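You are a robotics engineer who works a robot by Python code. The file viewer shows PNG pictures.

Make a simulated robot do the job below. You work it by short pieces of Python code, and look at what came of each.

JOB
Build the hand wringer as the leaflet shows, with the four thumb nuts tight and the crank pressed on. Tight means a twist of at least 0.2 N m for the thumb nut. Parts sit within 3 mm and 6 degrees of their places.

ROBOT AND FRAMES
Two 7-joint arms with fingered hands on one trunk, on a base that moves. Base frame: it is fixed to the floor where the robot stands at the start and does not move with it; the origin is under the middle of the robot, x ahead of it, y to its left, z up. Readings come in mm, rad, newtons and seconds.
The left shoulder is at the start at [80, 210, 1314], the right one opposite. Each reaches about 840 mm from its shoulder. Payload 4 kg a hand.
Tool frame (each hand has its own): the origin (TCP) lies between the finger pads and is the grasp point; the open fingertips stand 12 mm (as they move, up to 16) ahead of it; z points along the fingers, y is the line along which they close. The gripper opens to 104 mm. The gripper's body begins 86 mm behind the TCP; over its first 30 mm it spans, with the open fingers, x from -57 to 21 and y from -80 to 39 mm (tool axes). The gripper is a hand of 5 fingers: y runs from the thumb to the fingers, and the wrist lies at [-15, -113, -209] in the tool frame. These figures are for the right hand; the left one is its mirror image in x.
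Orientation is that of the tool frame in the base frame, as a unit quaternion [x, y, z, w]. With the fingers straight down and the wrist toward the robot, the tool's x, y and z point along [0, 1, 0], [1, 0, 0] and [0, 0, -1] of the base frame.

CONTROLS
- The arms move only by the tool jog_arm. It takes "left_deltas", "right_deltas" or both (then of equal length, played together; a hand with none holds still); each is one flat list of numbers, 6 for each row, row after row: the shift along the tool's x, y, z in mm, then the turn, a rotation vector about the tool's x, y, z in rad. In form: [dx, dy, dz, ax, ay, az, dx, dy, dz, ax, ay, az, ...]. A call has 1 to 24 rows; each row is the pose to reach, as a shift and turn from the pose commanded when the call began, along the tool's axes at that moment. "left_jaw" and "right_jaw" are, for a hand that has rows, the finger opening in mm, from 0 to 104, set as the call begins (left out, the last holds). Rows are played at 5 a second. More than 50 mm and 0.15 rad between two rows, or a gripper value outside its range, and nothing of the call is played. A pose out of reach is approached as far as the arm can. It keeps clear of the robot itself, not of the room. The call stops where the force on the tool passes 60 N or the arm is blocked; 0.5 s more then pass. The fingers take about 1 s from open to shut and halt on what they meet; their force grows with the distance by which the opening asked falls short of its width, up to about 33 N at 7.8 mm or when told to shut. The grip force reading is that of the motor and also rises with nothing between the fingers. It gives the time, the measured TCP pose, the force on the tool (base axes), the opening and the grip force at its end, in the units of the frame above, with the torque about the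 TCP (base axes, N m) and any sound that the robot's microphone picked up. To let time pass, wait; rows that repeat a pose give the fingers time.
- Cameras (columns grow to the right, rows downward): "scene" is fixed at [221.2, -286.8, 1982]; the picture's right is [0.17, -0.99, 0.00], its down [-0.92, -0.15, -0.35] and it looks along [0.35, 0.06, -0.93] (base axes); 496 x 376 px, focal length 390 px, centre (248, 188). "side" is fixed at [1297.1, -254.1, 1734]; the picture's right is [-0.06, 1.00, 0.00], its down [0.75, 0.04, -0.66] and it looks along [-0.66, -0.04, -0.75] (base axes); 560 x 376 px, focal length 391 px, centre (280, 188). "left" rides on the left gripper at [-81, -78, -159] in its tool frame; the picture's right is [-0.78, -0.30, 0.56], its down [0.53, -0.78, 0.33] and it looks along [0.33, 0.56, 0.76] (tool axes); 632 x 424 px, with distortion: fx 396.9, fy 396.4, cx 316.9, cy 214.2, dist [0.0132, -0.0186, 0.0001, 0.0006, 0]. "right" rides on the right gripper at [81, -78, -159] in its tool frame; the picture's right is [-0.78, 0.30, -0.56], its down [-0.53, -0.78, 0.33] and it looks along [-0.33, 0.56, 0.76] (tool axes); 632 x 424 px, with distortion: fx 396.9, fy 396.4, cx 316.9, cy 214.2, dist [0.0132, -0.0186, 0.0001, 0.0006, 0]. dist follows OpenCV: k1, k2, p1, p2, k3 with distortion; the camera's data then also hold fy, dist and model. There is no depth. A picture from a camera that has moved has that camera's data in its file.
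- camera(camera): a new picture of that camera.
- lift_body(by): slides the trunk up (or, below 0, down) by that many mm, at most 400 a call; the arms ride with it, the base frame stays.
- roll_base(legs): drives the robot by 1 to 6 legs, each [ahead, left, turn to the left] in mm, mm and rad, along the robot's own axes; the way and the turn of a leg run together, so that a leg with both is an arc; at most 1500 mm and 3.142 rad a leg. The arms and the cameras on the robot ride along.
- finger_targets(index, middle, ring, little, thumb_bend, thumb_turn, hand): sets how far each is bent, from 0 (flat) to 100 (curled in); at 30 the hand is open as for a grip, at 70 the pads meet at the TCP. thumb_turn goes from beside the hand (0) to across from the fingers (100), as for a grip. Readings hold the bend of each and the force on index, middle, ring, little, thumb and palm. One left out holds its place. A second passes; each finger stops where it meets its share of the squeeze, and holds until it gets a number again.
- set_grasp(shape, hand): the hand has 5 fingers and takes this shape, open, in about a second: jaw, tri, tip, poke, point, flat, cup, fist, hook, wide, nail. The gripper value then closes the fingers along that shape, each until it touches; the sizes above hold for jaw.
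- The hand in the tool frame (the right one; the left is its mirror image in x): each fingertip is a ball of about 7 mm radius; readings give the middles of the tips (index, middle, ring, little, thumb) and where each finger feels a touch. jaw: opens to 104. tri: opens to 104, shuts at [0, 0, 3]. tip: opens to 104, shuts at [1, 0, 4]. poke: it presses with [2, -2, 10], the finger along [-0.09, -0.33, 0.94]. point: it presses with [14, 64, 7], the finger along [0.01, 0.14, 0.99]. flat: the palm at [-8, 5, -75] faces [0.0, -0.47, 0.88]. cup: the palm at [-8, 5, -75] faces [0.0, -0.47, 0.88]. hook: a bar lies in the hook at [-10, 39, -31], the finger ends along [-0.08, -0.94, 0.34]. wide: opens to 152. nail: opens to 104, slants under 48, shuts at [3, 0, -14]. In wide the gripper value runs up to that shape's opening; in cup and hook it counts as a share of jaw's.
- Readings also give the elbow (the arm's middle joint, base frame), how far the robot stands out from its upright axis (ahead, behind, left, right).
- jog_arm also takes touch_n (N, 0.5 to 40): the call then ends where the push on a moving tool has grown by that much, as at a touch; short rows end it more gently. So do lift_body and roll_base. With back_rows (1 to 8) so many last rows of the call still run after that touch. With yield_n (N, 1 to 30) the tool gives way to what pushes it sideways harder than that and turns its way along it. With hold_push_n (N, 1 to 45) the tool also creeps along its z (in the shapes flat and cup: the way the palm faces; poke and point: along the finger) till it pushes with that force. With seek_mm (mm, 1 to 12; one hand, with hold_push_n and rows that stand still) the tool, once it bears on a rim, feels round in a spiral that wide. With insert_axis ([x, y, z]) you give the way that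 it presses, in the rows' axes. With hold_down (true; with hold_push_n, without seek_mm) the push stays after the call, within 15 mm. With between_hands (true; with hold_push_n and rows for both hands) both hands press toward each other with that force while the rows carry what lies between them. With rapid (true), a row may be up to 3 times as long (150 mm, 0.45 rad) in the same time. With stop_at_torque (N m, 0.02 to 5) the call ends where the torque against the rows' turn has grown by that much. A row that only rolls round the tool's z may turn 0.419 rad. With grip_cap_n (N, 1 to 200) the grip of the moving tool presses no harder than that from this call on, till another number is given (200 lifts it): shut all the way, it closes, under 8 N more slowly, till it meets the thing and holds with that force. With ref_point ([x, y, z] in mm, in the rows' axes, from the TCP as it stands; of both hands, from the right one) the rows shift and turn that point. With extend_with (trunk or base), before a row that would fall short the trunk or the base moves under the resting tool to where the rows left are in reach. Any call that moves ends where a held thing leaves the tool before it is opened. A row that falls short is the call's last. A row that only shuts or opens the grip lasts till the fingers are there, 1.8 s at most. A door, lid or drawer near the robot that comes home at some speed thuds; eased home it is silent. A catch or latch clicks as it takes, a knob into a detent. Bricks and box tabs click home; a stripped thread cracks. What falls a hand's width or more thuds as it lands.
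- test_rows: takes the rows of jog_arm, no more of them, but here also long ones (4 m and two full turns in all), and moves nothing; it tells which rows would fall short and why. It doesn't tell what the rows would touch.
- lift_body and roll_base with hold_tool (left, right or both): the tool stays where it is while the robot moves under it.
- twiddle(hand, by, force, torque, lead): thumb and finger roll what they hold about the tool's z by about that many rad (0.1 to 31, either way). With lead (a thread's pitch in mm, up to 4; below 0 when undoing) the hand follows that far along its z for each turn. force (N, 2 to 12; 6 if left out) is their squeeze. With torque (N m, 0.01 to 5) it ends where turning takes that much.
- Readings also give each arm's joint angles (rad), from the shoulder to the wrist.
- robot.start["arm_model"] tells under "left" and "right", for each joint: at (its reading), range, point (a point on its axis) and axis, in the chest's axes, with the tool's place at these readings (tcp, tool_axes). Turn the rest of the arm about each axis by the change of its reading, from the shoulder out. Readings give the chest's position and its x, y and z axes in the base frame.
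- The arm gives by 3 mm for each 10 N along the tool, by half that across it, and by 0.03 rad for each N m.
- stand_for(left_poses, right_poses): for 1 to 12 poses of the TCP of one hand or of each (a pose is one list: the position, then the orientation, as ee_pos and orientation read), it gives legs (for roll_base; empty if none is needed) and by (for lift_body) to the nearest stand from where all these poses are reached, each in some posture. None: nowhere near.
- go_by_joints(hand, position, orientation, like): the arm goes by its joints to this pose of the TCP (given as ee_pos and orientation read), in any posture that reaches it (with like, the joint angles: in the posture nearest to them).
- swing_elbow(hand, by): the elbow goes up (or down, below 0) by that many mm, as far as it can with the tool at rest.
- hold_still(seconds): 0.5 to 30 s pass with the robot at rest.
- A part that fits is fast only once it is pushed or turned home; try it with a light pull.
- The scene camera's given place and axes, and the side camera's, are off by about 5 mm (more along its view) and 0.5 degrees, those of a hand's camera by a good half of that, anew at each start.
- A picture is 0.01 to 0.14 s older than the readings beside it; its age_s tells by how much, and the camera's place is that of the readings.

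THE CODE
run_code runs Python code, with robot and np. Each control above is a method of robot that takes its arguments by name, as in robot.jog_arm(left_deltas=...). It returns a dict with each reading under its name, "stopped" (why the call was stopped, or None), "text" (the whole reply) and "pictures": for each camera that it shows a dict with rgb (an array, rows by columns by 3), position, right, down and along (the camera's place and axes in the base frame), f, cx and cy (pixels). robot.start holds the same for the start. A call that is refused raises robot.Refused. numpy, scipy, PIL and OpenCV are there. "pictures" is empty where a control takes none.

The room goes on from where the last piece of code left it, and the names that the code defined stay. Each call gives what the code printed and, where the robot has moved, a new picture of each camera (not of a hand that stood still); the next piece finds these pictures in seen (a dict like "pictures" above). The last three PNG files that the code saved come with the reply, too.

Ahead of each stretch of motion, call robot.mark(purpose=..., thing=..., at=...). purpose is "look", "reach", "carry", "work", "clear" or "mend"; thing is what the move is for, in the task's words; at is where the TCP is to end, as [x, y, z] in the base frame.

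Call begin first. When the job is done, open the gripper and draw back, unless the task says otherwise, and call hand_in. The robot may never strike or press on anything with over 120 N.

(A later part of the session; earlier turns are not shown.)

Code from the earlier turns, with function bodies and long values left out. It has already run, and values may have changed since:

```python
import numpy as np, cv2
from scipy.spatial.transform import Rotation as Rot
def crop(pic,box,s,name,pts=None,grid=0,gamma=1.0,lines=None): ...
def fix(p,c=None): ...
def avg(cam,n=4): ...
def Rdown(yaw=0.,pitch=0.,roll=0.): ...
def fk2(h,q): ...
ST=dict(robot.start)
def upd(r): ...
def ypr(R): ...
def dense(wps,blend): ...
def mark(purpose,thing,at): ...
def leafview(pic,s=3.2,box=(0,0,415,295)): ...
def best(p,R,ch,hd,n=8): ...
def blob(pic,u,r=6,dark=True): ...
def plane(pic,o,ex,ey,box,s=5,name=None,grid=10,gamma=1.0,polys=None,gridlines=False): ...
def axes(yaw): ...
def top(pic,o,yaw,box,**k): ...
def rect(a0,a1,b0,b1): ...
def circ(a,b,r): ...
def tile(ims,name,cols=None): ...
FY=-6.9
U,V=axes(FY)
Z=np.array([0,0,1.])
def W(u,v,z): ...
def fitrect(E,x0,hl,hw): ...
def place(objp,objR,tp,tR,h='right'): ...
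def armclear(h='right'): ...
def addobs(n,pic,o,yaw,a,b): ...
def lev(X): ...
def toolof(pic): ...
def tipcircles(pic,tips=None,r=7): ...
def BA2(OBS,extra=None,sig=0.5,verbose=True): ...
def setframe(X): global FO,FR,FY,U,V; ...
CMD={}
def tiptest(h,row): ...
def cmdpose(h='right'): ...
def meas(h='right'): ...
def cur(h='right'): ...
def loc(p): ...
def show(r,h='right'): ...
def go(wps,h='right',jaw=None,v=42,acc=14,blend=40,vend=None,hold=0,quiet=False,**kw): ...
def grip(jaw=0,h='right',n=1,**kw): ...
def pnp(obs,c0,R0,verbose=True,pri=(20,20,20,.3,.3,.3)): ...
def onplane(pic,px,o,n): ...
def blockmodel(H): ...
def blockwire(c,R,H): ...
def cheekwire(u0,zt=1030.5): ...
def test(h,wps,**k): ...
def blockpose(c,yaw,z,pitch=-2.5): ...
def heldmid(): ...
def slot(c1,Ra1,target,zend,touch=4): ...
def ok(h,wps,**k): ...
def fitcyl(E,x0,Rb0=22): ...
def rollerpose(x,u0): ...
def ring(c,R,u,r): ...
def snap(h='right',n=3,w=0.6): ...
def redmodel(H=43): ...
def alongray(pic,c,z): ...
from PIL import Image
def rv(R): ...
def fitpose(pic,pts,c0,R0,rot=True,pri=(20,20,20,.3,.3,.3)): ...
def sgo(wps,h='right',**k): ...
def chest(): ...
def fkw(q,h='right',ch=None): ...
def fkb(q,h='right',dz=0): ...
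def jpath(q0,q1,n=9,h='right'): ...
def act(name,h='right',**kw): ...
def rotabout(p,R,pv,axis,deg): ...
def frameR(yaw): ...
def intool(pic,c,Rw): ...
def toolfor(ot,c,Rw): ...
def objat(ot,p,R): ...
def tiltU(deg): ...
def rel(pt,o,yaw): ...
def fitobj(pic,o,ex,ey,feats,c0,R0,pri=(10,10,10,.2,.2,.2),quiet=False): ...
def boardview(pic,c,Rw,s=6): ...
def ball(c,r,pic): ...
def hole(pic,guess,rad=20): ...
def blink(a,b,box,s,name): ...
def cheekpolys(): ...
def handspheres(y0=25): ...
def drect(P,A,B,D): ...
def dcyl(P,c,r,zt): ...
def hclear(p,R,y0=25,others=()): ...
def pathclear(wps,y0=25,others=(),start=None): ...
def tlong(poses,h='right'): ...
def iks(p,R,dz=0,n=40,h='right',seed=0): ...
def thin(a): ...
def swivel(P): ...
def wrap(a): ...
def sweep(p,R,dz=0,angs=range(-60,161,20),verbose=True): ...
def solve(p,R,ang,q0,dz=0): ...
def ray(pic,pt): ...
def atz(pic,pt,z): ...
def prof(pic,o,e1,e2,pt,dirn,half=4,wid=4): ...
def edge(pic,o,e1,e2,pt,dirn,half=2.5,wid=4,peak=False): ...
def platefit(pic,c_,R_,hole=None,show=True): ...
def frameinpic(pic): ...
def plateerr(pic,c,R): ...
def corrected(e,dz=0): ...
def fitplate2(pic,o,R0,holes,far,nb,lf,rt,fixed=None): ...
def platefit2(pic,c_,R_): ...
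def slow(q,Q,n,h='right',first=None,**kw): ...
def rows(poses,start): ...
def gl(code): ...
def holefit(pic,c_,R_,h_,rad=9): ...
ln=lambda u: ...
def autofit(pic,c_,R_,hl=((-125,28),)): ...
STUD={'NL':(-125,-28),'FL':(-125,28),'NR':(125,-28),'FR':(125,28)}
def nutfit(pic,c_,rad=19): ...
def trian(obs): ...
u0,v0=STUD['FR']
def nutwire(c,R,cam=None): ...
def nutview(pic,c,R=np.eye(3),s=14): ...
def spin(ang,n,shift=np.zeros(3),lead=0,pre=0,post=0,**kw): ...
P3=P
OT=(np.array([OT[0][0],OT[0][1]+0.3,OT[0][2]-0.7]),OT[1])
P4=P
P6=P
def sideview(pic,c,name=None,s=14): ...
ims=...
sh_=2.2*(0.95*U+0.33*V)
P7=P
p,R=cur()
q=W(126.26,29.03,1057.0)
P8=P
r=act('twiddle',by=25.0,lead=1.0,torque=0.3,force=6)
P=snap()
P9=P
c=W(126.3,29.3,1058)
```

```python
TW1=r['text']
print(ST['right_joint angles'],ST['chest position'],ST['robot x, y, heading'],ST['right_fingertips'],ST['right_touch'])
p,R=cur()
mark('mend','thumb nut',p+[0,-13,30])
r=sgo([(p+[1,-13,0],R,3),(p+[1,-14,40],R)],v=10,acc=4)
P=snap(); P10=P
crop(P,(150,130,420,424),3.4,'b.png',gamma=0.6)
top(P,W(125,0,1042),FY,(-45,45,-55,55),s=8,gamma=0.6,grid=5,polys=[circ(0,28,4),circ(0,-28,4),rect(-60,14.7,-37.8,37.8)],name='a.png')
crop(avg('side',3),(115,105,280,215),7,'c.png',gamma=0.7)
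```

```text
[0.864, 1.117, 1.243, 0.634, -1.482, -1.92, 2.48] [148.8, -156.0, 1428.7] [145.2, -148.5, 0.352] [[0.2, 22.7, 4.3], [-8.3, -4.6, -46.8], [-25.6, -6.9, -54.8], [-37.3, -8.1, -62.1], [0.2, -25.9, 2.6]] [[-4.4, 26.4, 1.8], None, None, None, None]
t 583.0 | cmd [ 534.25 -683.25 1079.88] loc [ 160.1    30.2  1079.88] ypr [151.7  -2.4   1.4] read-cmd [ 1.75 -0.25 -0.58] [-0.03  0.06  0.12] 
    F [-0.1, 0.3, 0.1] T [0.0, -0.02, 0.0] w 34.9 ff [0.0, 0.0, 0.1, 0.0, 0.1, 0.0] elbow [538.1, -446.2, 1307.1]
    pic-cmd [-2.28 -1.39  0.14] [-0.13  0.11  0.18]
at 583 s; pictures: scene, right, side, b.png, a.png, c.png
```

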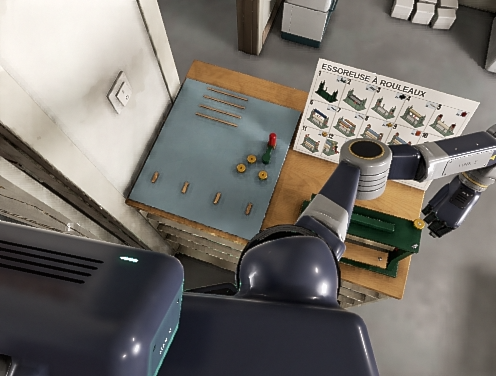

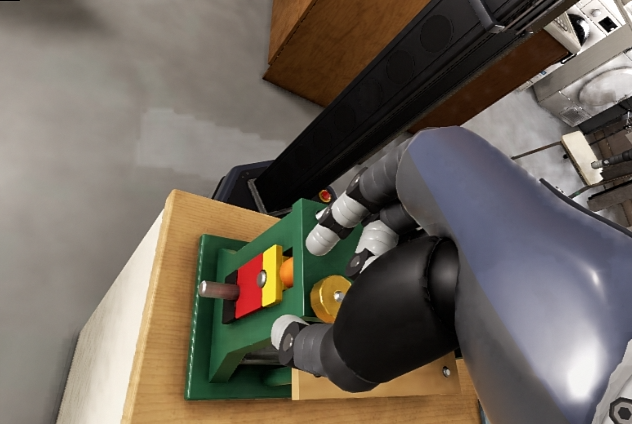

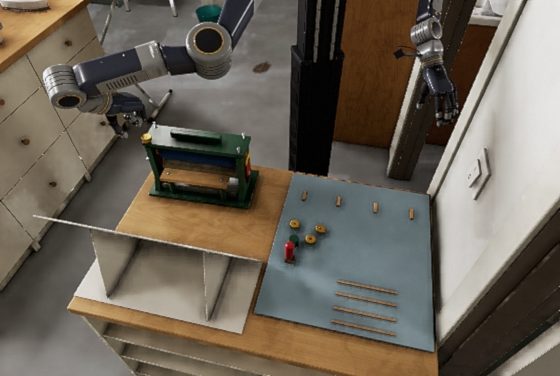

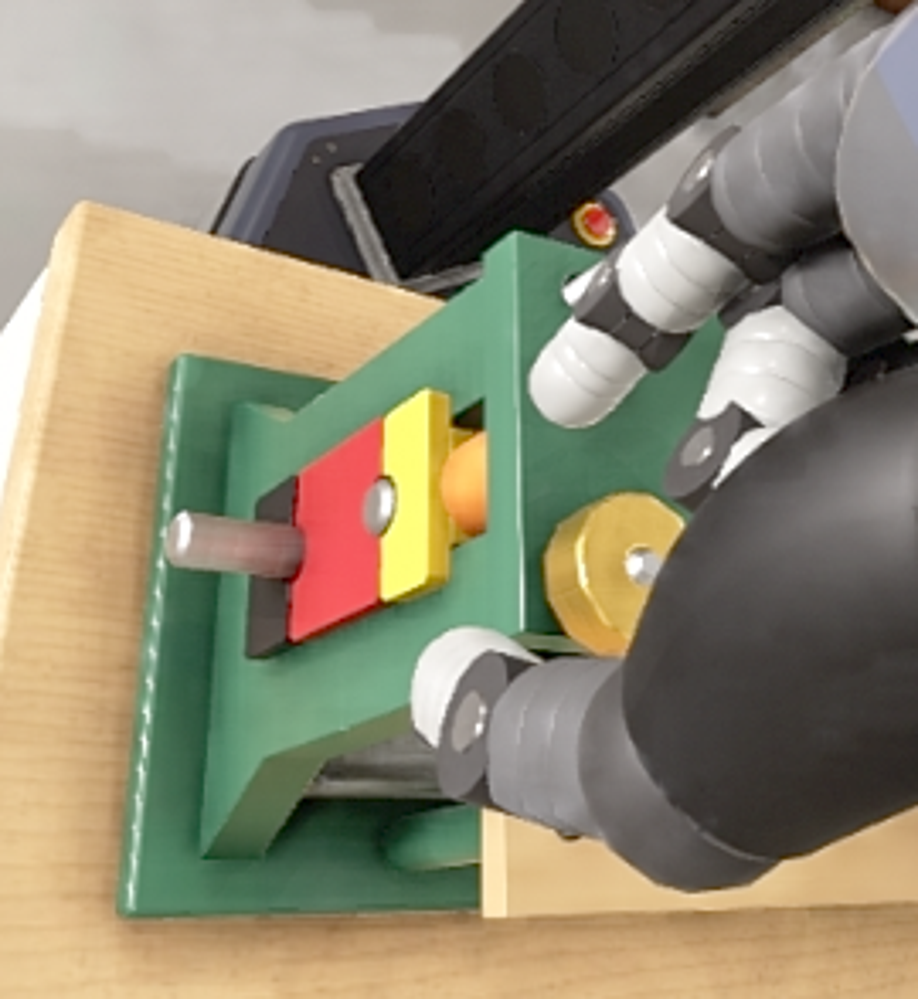

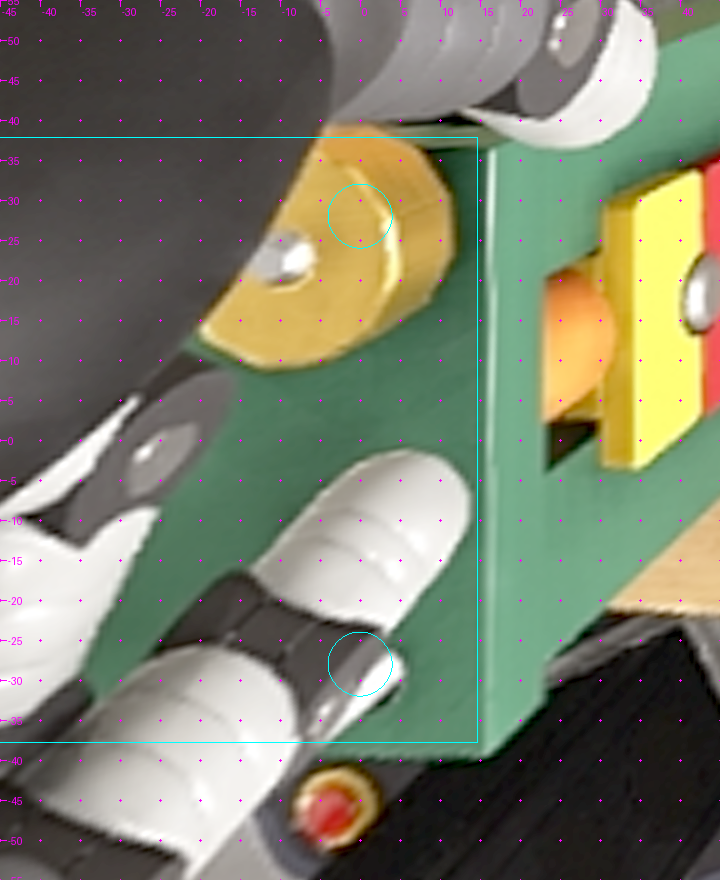

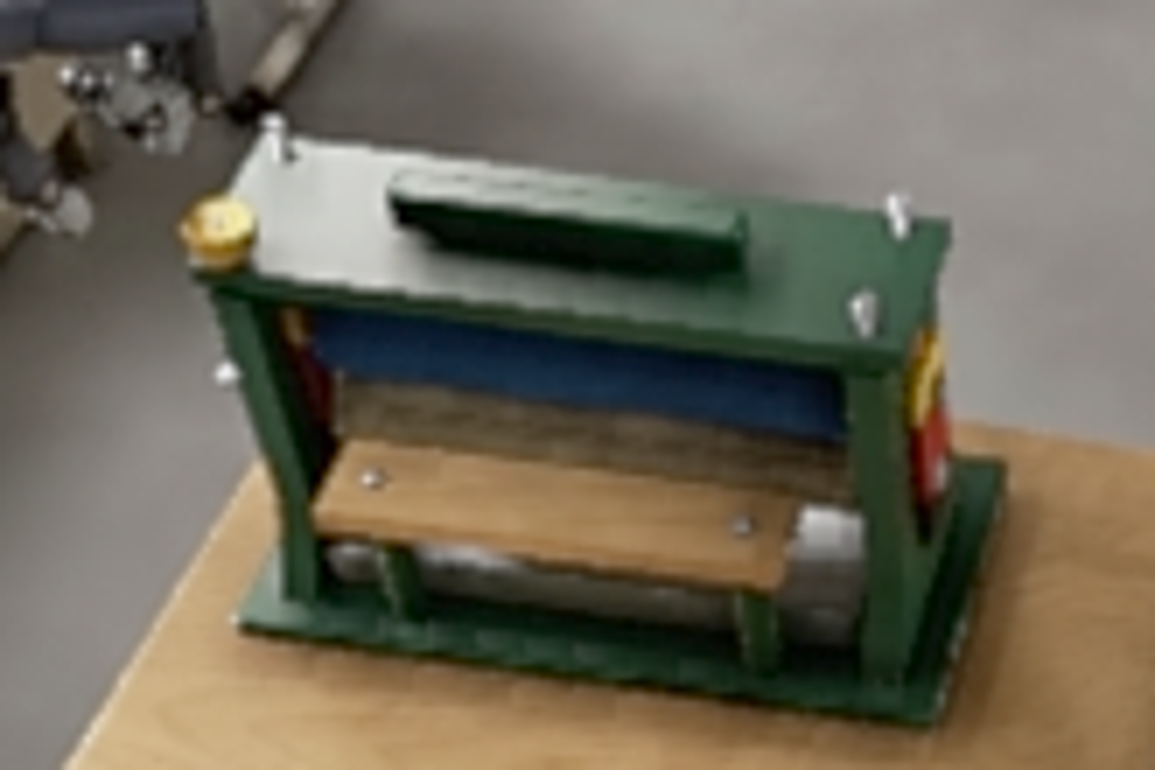

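```python
p,R=cur()
RN=Rdown(-54.5)
q=W(125.6,28.8,1092)
wps=[(W(145,30,1094),Rdown(-150)),(q,RN)]
print(ok('right',wps))
mark('reach','thumb nut',W(125.6,28.8,1056))
r=sgo(wps)
r=act('set_grasp',shape='tri')
P=snap(); P11=P
a=top(P,W(125,28,1058),FY,(-22,22,-22,22),s=13,gamma=0.6,grid=5,polys=[circ(0,0,13),circ(0,0,3)])
b=top(P,W(125,0,1042),FY,(-40,40,-45,45),s=6.36,gamma=0.7,grid=5,polys=[circ(0,28,4),circ(0,-28,4),rect(-60,14.7,-37.8,37.8)])
tile([a,b],'a.png')
print(ST['right_joint angles'],loc(fix(P)['position']))
```

```text
(22, 'every row is in reach')
t 587.7 | cmd [ 536.85 -648.82 1092.  ] loc [ 125.6   28.8 1092. ] ypr [-54.5   0.    0. ] read-cmd [-0.95  0.32 -0.2 ] [-0.22 -0.07  0.14] 
    F [0.3, -0.5, 0.2] T [-0.04, 0.01, 0.0] w 34.9 ff [0.1, 0.0, 0.0, 0.0, 0.0, 0.0] elbow [414.3, -307.4, 1151.9]
t 588.6 | cmd [ 536.85 -648.82 1092.  ] loc [ 125.6   28.8 1092. ] ypr [-54.5   0.    0. ] read-cmd [-0.65  0.42 -0.3 ] [-0.22 -0.07  0.03] 
    F [-0.1, -0.4, -0.1] T [-0.02, -0.01, 0.01] w 95.4 ff [0.1, 0.0, 0.0, 0.1, 0.0, 0.0] elbow [414.3, -307.4, 1151.9]
    pic-cmd [-0.48 -0.98  0.93] [-0.13 -0.13  0.05]
[0.384, 0.431, 1.164, 1.887, -0.195, -1.422, -0.374] [  13.95   32.45 1249.2 ]
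at 589 s; pictures: scene, right, side, a.png
```

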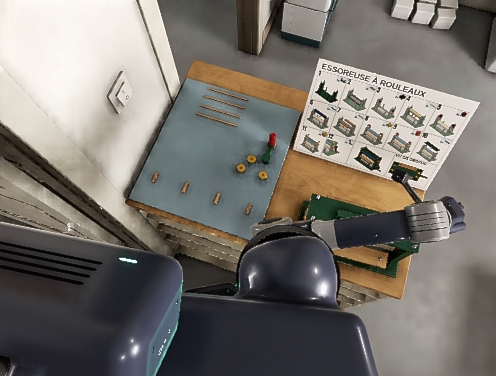

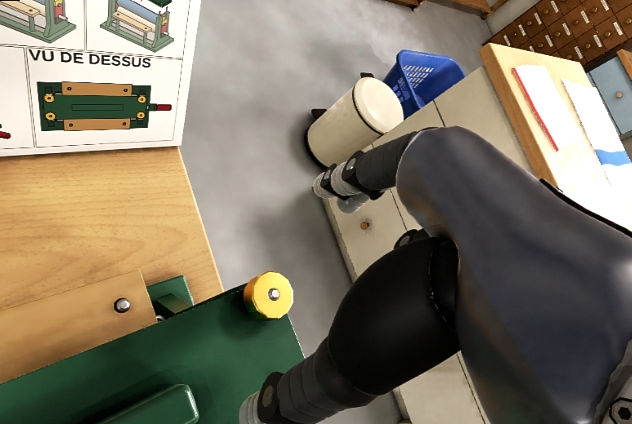

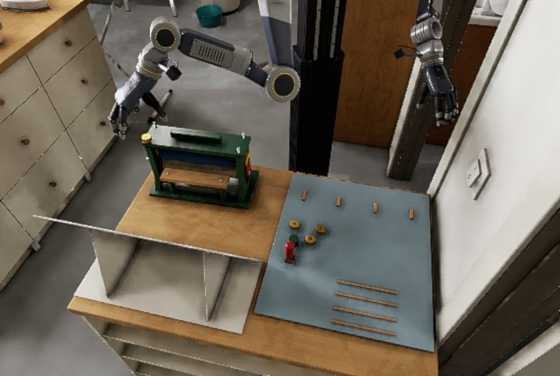

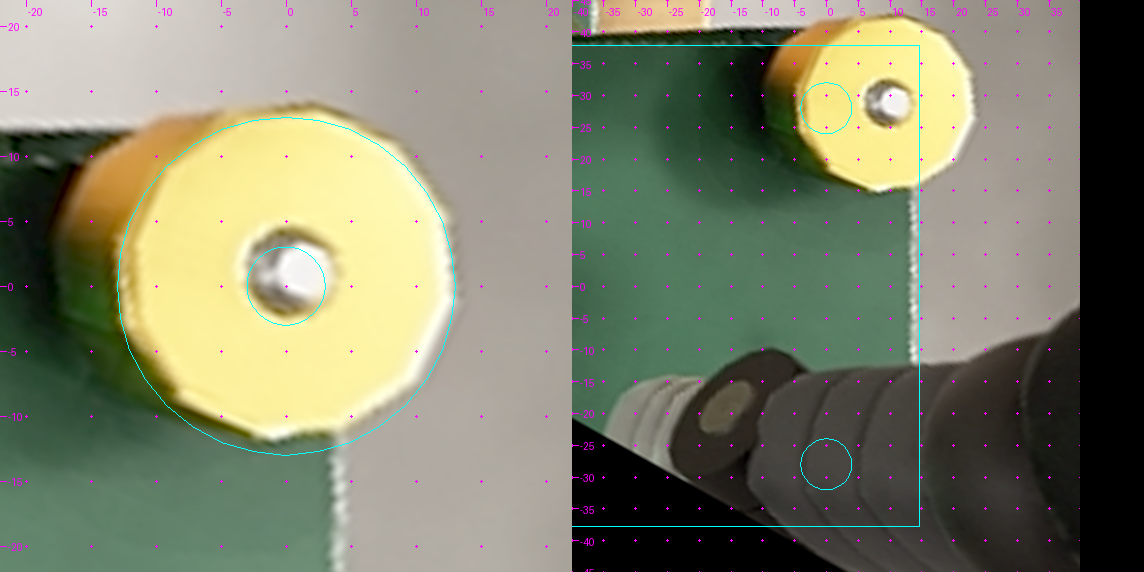

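```python
p,R=cur(); pp=toolof(P11)[0]; off=pp-p
nc=W(124.6,29.0,1059.5)
g=nc-R@np.array([-0.4,0.6,0])-off; g[2]=1059.5-2.2-off[2]
print(loc(g))
r=sgo([(g+[0,0,16],R,8),(g,R)],v=10,acc=5,touch_n=5,jaw=38)
if not r['stopped']:
    r=grip(10,grip_cap_n=17)
P=snap(); P12=P
a=top(P,W(125,28,1059.5),FY,(-25,25,-25,25),s=13,gamma=0.6,grid=5,polys=[circ(0,0,13),circ(0,0,3)],name='a.png')
print(ST['right_touch'],loc(toolof(P)[0]))
```

```text
[ 123.27   29.11 1056.74]
t 593.4 | cmd [ 537.44 -646.54 1056.74] loc [ 123.27   29.11 1056.74] ypr [-54.5   0.    0. ] read-cmd [-0.24  1.44 -0.24] [-0.25  0.04  0.03] 
    F [0.4, -0.8, -1.0] T [-0.01, -0.02, 0.05] w 38.1 ff [0.0, 0.0, 0.0, 0.0, 0.0, 0.0] elbow [383.3, -298.6, 1139.7]
t 594.8 | cmd [ 537.44 -646.54 1056.74] loc [ 123.27   29.11 1056.74] ypr [-54.5   0.    0. ] read-cmd [-0.44  1.34 -0.74] [-0.25  0.04  0.03] 
    F [-0.5, -0.9, 0.2] T [-0.01, 0.01, -0.09] w 21.7 ff [6.7, 7.7, 0.1, 0.0, 13.0, 0.0] elbow [383.0, -301.1, 1142.9]
    tips [[8.3, 16.3, 3.1], [-8.9, 17.7, 2.8], [-25.1, -6.2, -62.3], [-36.1, -8.6, -67.6], [0.9, -14.7, 2.1]] [63.0, 62.0, 100.0, 100.0, 63.0, 100.0]
    pic-cmd [-2.5  -1.8   1.45] [-0.27 -0.14 -0.04]
[[7.6, 12.5, 3.0], [-6.1, 13.5, 2.7], None, None, [-0.7, -10.0, 1.9]] [ 124.52   27.75 1057.61]
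at 595 s; pictures: scene, right, side, a.png
```

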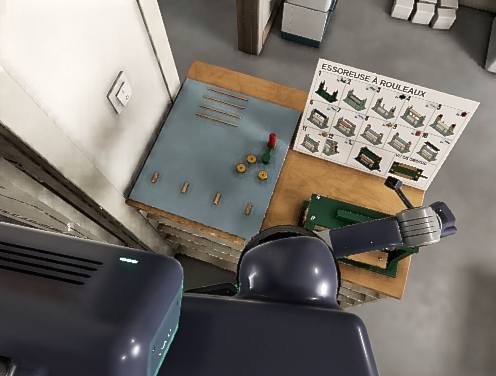

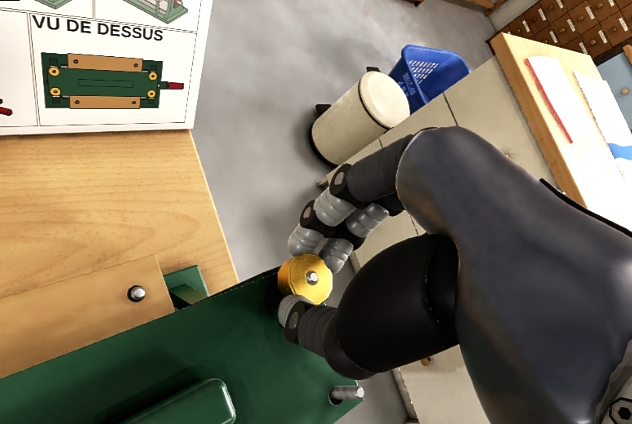

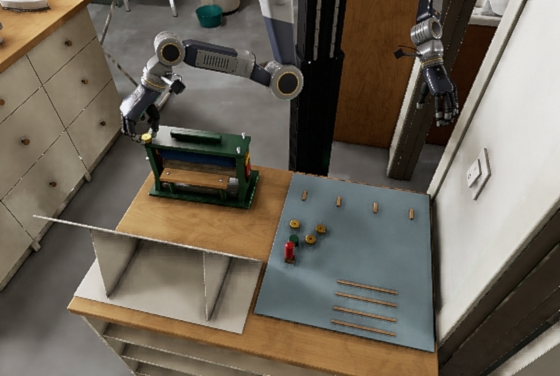

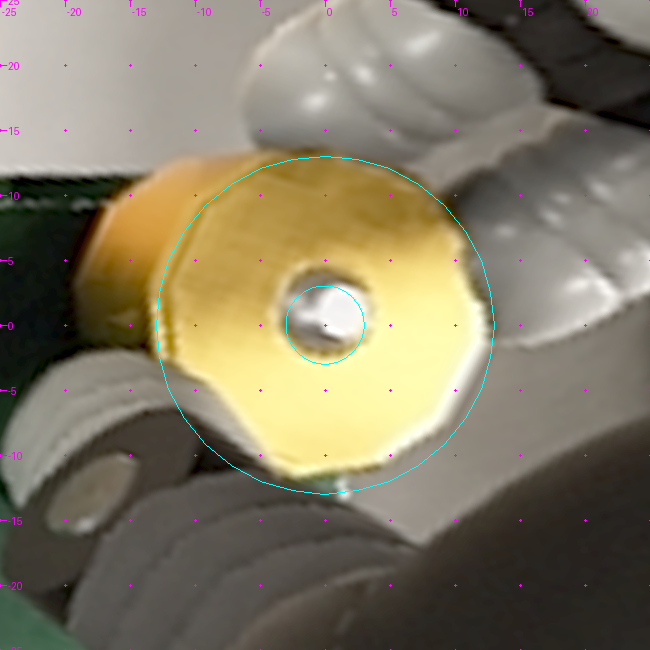

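```python
OT=(np.array([0.2,1.8,0]),np.eye(3))
mark('work','thumb nut',cur()[0])
r=spin(0.6,10,stop_at_torque=0.35)
print(r['stopped'])
P=snap(); P13=P
tile([top(x,W(125,28,1058.5),FY,(-25,25,-25,25),s=12,gamma=0.6,grid=5,polys=[circ(0,0,13),circ(0,0,3)]) for x in (P12,P13)],'a.png')
print(ST['right_fingertips'],ST['right_touch'],loc(cur()[0]),ypr(cur()[1]))
```

```text
['clock: 598.5', "right joints allow a turn about the tool's z of: [2.793, -2.094]"]
pos [ 124.63   32.66 1055.9 ] [-88.6  -0.2  -0. ] F [4.7, -2.6, -1.3] T [-0.04, 0.0, 0.12] w 20.3 [5.6, 8.7, 0.0, 0.0, 8.6, 0.0]
None
    pic-cmd [ 1.81 -2.14  1.1 ] [-0.27 -0.07  0.32]
[[7.9, 13.2, 3.4], [-10.0, 18.0, 2.7], [-25.4, -4.2, -66.5], [-37.3, -5.2, -72.2], [9.4, -10.3, 0.1]] [[5.0, 10.5, 3.3], [-8.1, 13.7, 3.3], None, None, [5.9, -6.0, 1.2]] [ 122.67   30.13 1057.  ] [-88.9   0.    0. ]
at 598 s; pictures: scene, right, side, a.png
```

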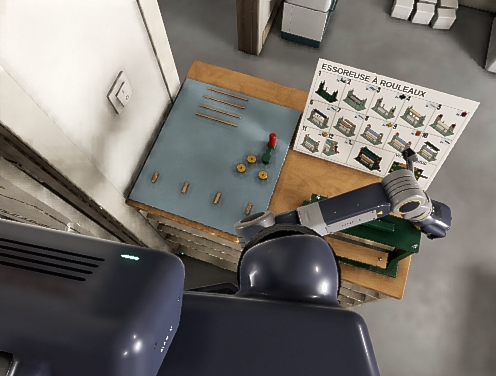

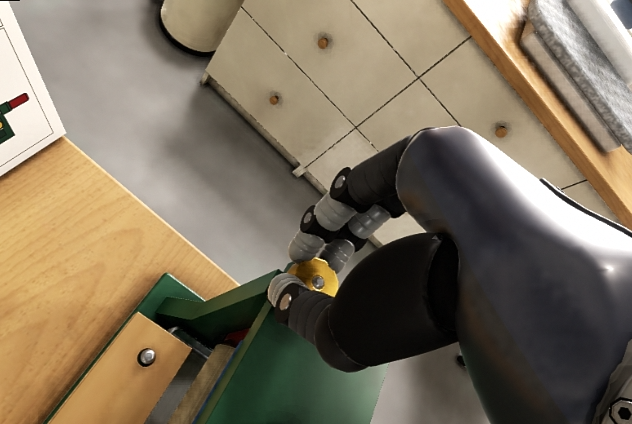

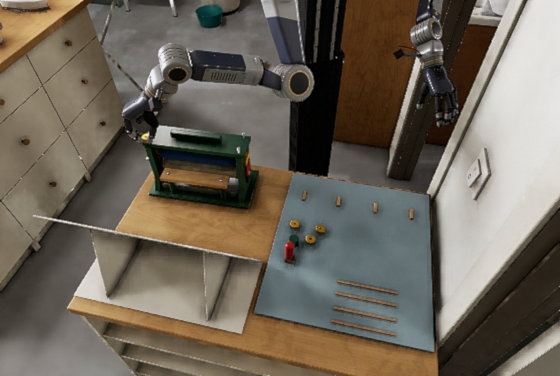

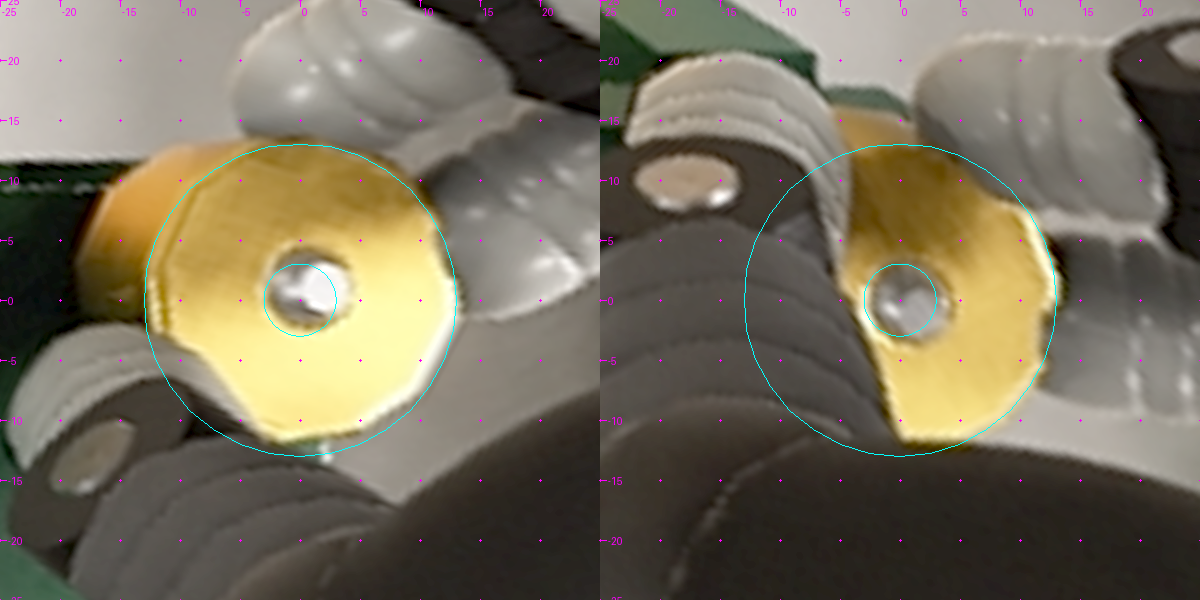

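```python
def Rl(yaw,lean=42): return Rdown(yaw,0,-lean)
TIPC=np.array([0,0,3.2])
p,R=cur()
nc=W(124.6,29.3,1052.8)
for yaw in (-20,-40,-60):
    ch=[(p+[0,0,30],R),(nc+[0,0,32]-Rl(yaw)@TIPC,Rl(yaw)),(nc-Rl(yaw)@TIPC,Rl(yaw)),(nc-Rl(yaw-50)@TIPC,Rl(yaw-50))]
    print(yaw,tlong(ch).split('\n')[0], [hclear(q_,Q_)[0] for q_,Q_ in ch[2:]])
def lowclear(p,R,y0=20,skip=None):
    "clearance of the hand (tip shape) from plate, handle, studs"
    S=handspheres(y0); S=S[12:]  # without the index of the tri model
    S[:12,0]=0.5                 # middle column stands in for the index
    Pw=p+S[:,:3]@R.T; L=np.array([loc(x) for x in Pw]); r_=S[:,3]
    def box(c,h): return (np.linalg.norm(np.maximum(np.abs(L-c)-h,0),axis=1)-r_).min()
    out=[box([0,0,1036],[140,38,6]),box([0,0,1052],[70,8,11])]
    for k,(u,v) in STUD.items():
        if k!=skip: out.append((np.hypot(np.maximum(np.hypot(L[:,0]-u,L[:,1]-v)-13,0),np.maximum(L[:,2]-1061,0))-r_).min())
    return np.round(out)
for yaw in (-20,-40,-60,-90,-110): print(yaw,lowclear(nc-Rl(yaw)@TIPC,Rl(yaw),skip='FR'))
```

```text
-20 every row is in reach [np.float64(212.0), np.float64(163.0)]
-40 every row is in reach [np.float64(206.0), np.float64(124.0)]
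-60 every row is in reach [np.float64(187.0), np.float64(101.0)]
-20 [ 3. 11. 54. 58. 15.]
-40 [ 3.  8. 83. 55. 21.]
-60 [  2.  14. 139.  98.  27.]
-90 [  3.  29. 193. 171.  38.]
-110 [  3.  36. 213. 195.  35.]
at 598 s; pictures: scene, side
```

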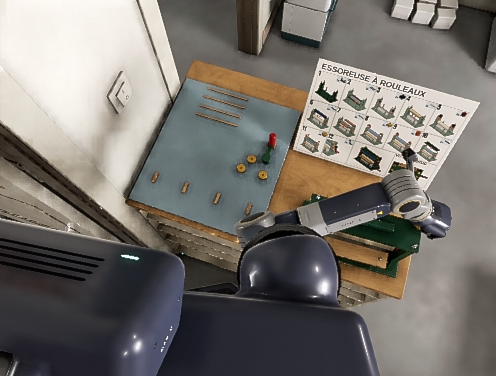

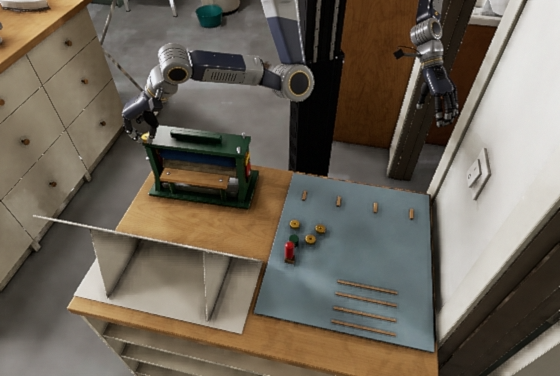

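```python
p,R=cur()
mark('reach','thumb nut',nc)
r=grip(42)
RL=Rl(-64)
r=sgo([(p+[0,0,22],R,10),(nc+[0,0,30]-RL@TIPC,RL)],v=30,acc=10)
r=act('set_grasp',shape='tip')
P=snap(); P14=P
crop(P,(150,150,420,400),3.6,'b.png',gamma=0.6)
cam=fix(P)['position']; print(loc(cam))
c=W(125,29,1058.5); d=c-cam; d[2]=0; d/=np.linalg.norm(d); e1=np.cross(d,Z); print(e1@U,e1@V)
a=plane(P,c,e1,Z,(-20,20,-28,14),s=14,gamma=0.6,grid=2,polys=[rect(-13,13,-12,0),rect(-3,3,0,2.7),rect(-8,8,-16.5,-12)])
b=top(P,c,FY,(-21,21,-21,21),s=14,gamma=0.6,grid=5,polys=[circ(0,0,13),circ(0,0,3)])
tile([a,b],'a.png')
```

```text
t 600.5 | cmd [ 538.51 -646.06 1057.  ] loc [ 122.67   30.13 1057.  ] ypr [-88.9   0.    0. ] read-cmd [1.99 0.46 0.6 ] [-0.23  0.11  0.23] 
    F [-0.6, -0.5, 0.0] T [-0.01, 0.02, 0.02] w 41.5 ff [0.1, 0.0, 0.0, 0.0, 0.1, 0.0] elbow [415.4, -272.1, 1158.9]
    tips [[7.9, 28.6, 3.7], [-9.3, 28.3, 4.3], [-24.5, -6.8, -55.8], [-35.9, -7.6, -63.0], [-0.6, -28.1, 2.8]] [53.0, 54.0, 96.0, 97.0, 55.0, 100.0]
t 603.3 | cmd [ 539.39 -646.95 1085.18] loc [ 123.44   31.1  1085.18] ypr [-64.  -0. -42.] read-cmd [-0.59 -0.95  0.02] [ 0.18  0.01 -0.07] 
    F [0.6, 0.7, -0.1] T [0.04, -0.01, 0.0] w 41.5 ff [0.0, 0.0, 0.0, 0.1, 0.0, 0.1] elbow [410.2, -279.7, 1155.8]
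t 604.2 | cmd [ 539.39 -646.95 1085.18] loc [ 123.44   31.1  1085.18] ypr [-64.  -0. -42.] read-cmd [-0.49 -0.85  0.32] [ 0.14 -0.   -0.18] 
    F [0.1, -0.3, -0.3] T [0.01, 0.01, 0.0] w 96.9 ff [0.0, 0.1, 0.0, 0.1, 0.0, 0.1] elbow [406.4, -278.6, 1154.3]
    pic-cmd [ 0.53 -1.07  1.39] [ 0.07 -0.18  0.05]
[ -31.57  125.26 1150.38]
-0.5237428644215607 -0.8518764065094764
at 604 s; pictures: scene, right, side, b.png, a.png
```

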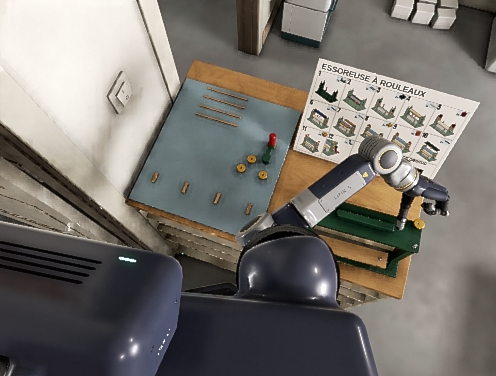

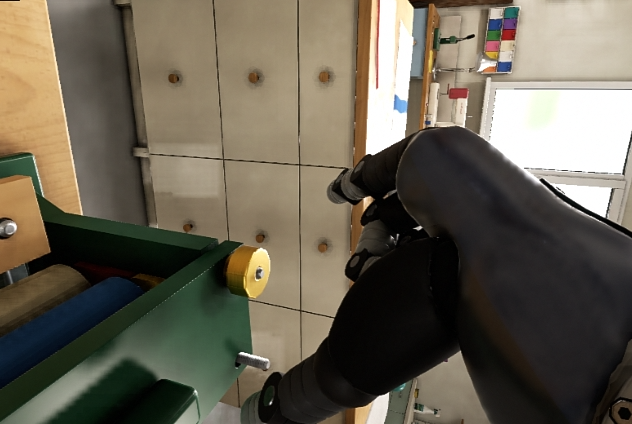

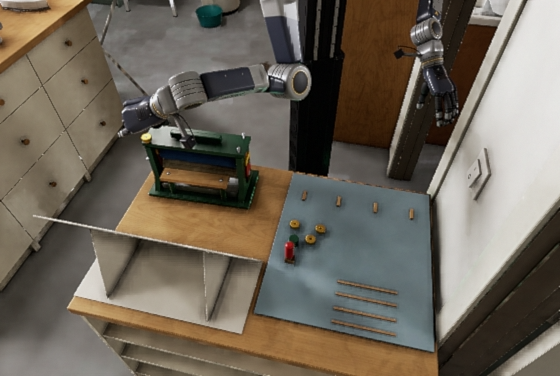

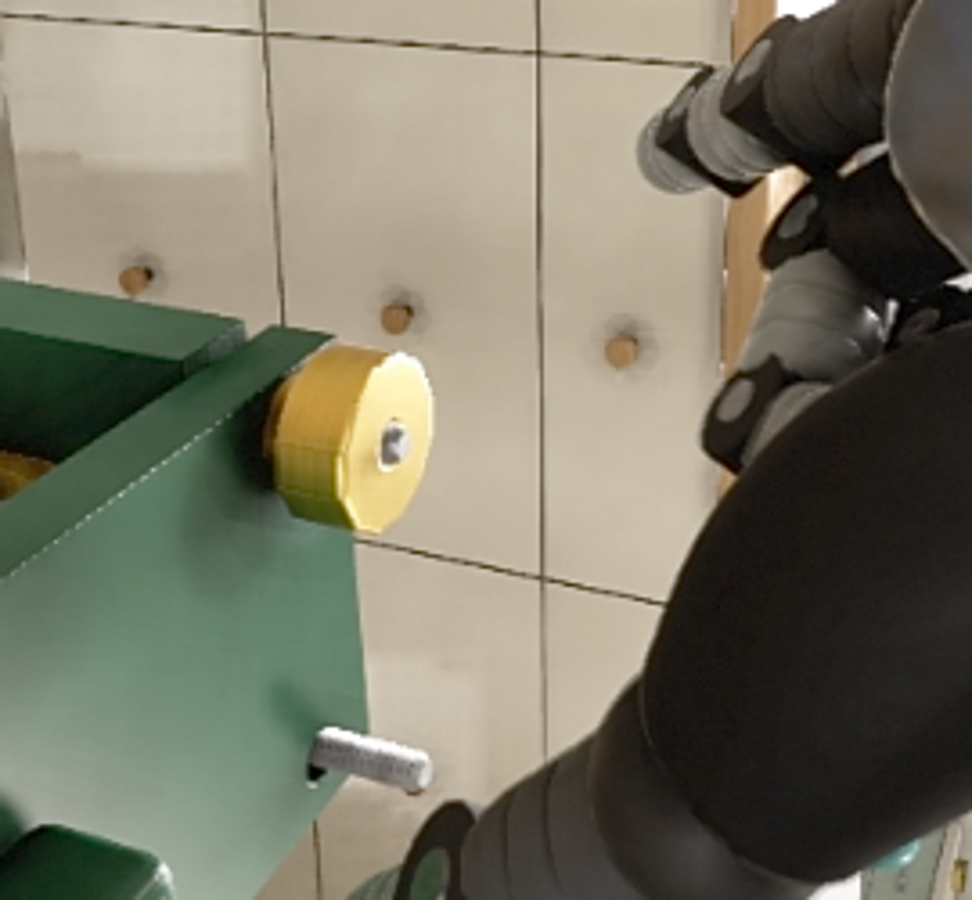

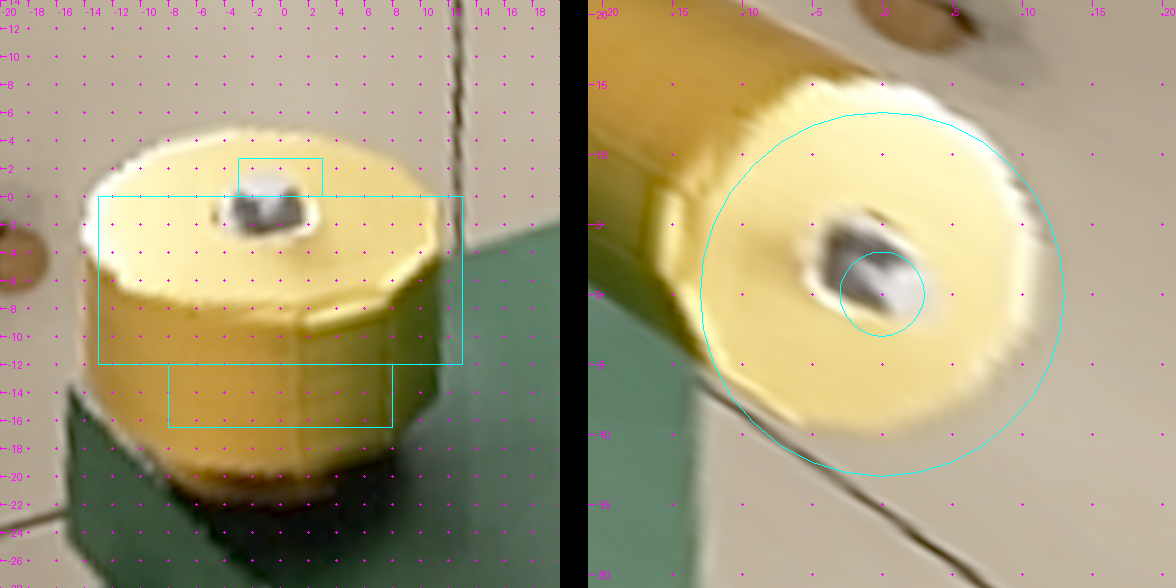

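```python
p,R=cur(); off=toolof(P14)[0]-p
nc=W(124.8,30.3,1052.3)
g=nc-R@TIPC-off
r=sgo([(g+[0,0,14],R,6),(g,R)],v=9,acc=5,touch_n=5,jaw=38)
if not r['stopped']:
    r=grip(10,grip_cap_n=22)
P=snap(); P15=P
print(ST['right_touch'])
def sidev(P,c,s=14):
    cam=fix(P)['position']; d=c-cam; d[2]=0; d/=np.linalg.norm(d); e1=np.cross(d,Z)
    return plane(P,c,e1,Z,(-28,28,-26,16),s=s,gamma=0.6,grid=2)
sidev(P,W(124.8,30.3,1057.6),s=16).save('a.png')
```

```text
t 606.3 | cmd [ 540.04 -646.62 1053.85] loc [ 123.04   31.71 1053.85] ypr [-64.  -0. -42.] read-cmd [-0.44  0.22 -1.15] [ 0.14 -0.   -0.18] 
    F [-0.4, -0.4, 0.7] T [-0.02, -0.01, -0.01] w 37.3 ff [0.0, 0.0, 0.0, 0.0, 0.0, 0.0] elbow [397.2, -284.1, 1150.1]
t 607.4 | cmd [ 540.04 -646.62 1053.85] loc [ 123.04   31.71 1053.85] ypr [-64.  -0. -42.] read-cmd [-0.54 -1.28 -1.15] [ 0.02 -0.18 -0.26] 
    F [-0.8, -1.3, 0.2] T [-0.04, -0.02, -0.12] w 19.4 ff [21.5, 0.0, 0.0, 0.0, 20.0, 0.0] elbow [397.2, -284.1, 1150.1]
    tips [[1.5, 16.9, 3.3], [-8.8, -3.5, -52.2], [-24.6, -6.5, -59.7], [-35.2, -8.1, -66.0], [0.5, -17.5, 2.8]] [62.0, 96.0, 98.0, 99.0, 63.0, 100.0]
    pic-cmd [-1.21 -1.2  -0.3 ] [ 0.1  -0.26 -0.14]
[[2.1, 14.1, 3.4], None, None, None, [1.1, -11.9, 2.9]]
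at 607 s; pictures: scene, right, side, a.png
```

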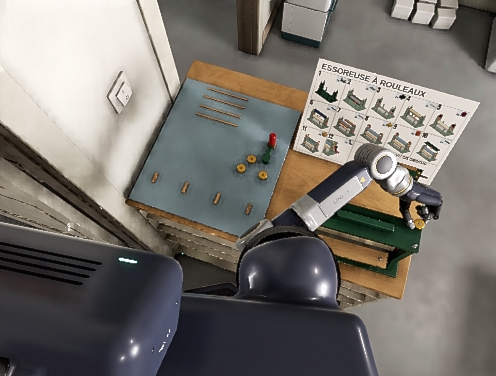

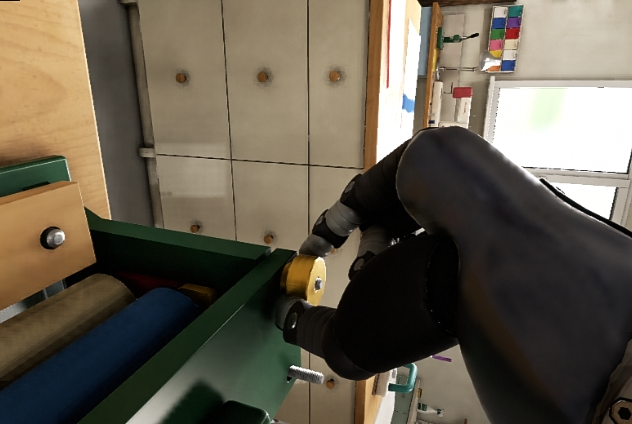

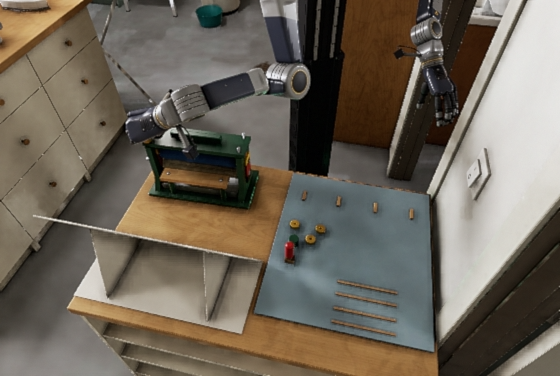

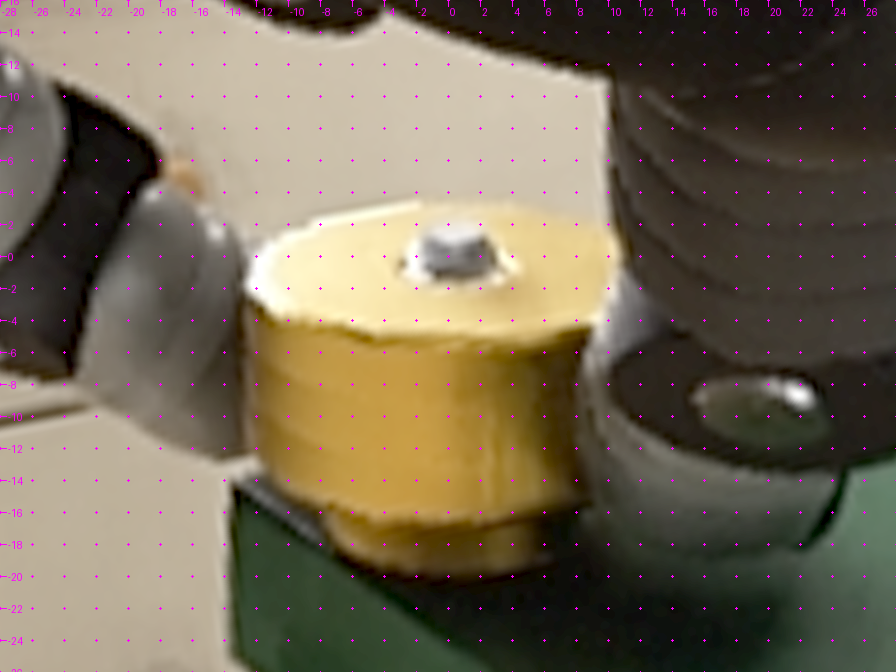

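```python
def twist(ang,n,piv_tool,post=0,**kw):
    "turn clockwise (seen from above) about the upright through a point given in the tool frame"
    p,R=cur(); piv=p+R@np.array(piv_tool,float); ps=[]
    for t in [ang*(i+1)/n for i in range(n)]+[ang]*post:
        Q=Rot.from_rotvec([0,0,-t]).as_matrix(); ps.append((piv+Q@(p-piv),Q@R))
    r=robot.jog_arm(right_deltas=rows(ps,(p,R)),**kw); upd(r); CMD.clear()
    print('t',r['clock'],'stopped:',r['stopped'],[l for l in r['text'].split('\n') if not l.startswith(('left','right','chest','stands','robot','trunk','clock'))])
    print('pos',loc(np.array(r['right_ee_pos'])),ypr(meas()[1]),'F',r['right_ft_force'],'T',r['right_wrist_torque'],'w',r['right_grip_width'],r['right_finger forces'],r['right_fingertips'][0],r['right_fingertips'][4])
    return r
mark('work','thumb nut',cur()[0])
r=twist(0.44,11,(1.2,0.5,3.1),stop_at_torque=0.42)
P=snap(); P16=P
tile([sidev(x,W(124.8,30.3,1057.6),s=11) for x in (P15,P16)],'a.png')
print(ypr(cur()[1]))
```

```text
t 610.9 stopped: None []
pos [ 124.34   35.14 1054.6 ] [-88.9  -0.1 -41.7] F [4.0, -1.8, 0.5] T [0.06, -0.03, 0.12] w 18.6 [22.1, 0.0, 0.0, 0.0, 19.2, 0.0] [1.9, 16.1, 4.3] [2.8, -15.1, 2.1]
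    pic-cmd [ 3.03 -1.28  1.13] [-0.04 -0.28  0.31]
[-89.2  -0.  -42. ]
at 611 s; pictures: scene, right, side, a.png
```

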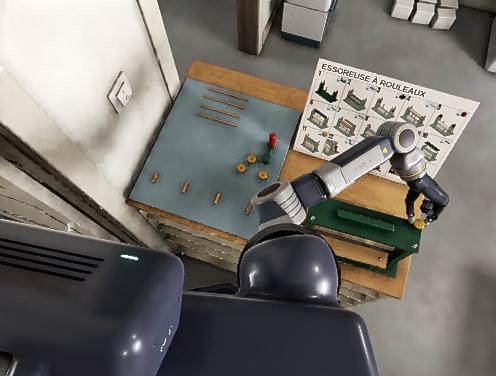

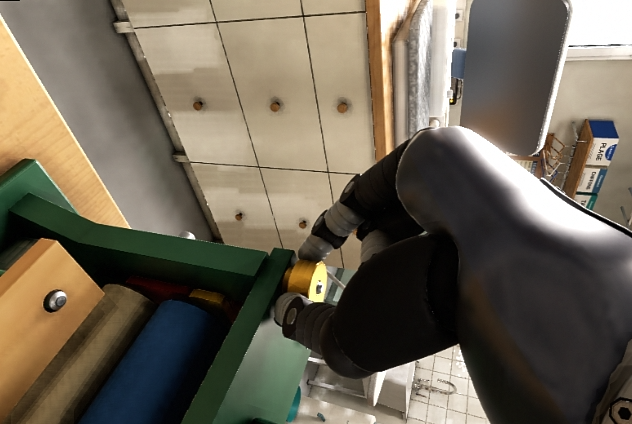

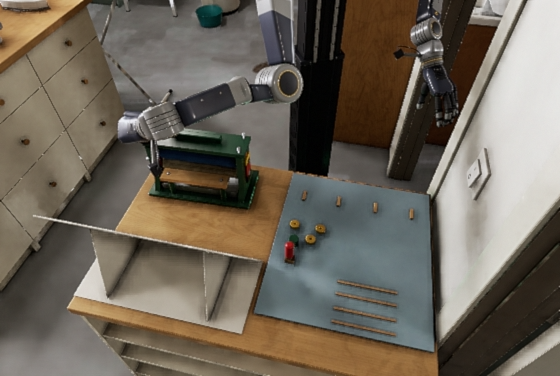

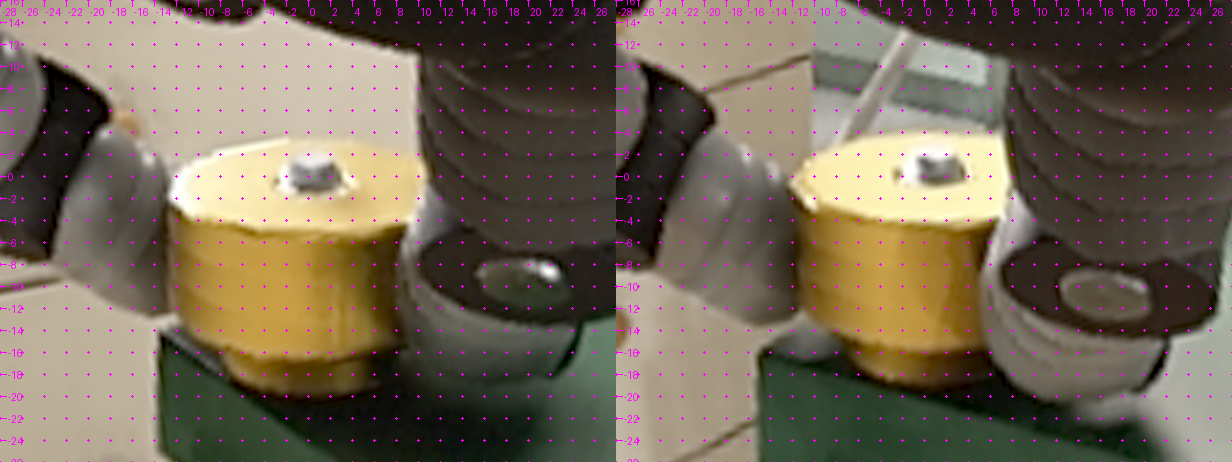

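```python
def twist(ang,n,piv_tool,post=0,shift=np.zeros(3),**kw):
    "turn clockwise (seen from above) about the upright through a point given in the tool frame"
    p,R=cur(); piv=p+R@np.array(piv_tool,float); ps=[]
    for i,t in enumerate([ang*(i+1)/n for i in range(n)]+[ang]*post):
        Q=Rot.from_rotvec([0,0,-t]).as_matrix(); ps.append((piv+Q@(p-piv)+shift*min(1,(i+1)/n),Q@R))
    r=robot.jog_arm(right_deltas=rows(ps,(p,R)),**kw); upd(r); CMD.clear()
    print('t',r['clock'],'stopped:',r['stopped'],[l for l in r['text'].split('\n') if not l.startswith(('left','right','chest','stands','robot','trunk','clock'))])
    print('pos',loc(np.array(r['right_ee_pos'])),ypr(meas()[1]),'F',r['right_ft_force'],'T',r['right_wrist_torque'],'w',r['right_grip_width'],r['right_finger forces'],r['right_fingertips'][0],r['right_fingertips'][4])
    return r
r=twist(0.26,6,(1.2,0.5,3.1),shift=np.array([3.0,-1.0,0]),stop_at_torque=0.2)
P=snap(n=4); P17=P
tile([crop(x,(270,235,345,320),8,None,gamma=0.6) or 0 for x in ()] or [Image.fromarray((255*(x['rgb'][235:320,265:345]/255.)**0.7).astype('uint8')).resize((440,468),Image.BICUBIC) for x in (P15,P16,P17)],'a.png')
tile([sidev(x,W(124.8,30.3,1057.6),s=11) for x in (P16,P17)],'b.png')
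```

```text
t 612.5 stopped: None []
pos [ 128.05   40.41 1052.6 ] [-104.2   -0.5  -41.6] F [7.5, -8.3, 0.2] T [-0.06, -0.05, 0.02] w 15.1 [15.6, 0.1, 0.1, 0.0, 13.5, 0.0] [1.4, 11.2, 3.4] [10.6, -1.4, -1.9]
    pic-cmd [ 3.82 -4.03 -0.64] [-0.29 -0.36  0.43]
at 612 s; pictures: scene, right, side, a.png, b.png
```

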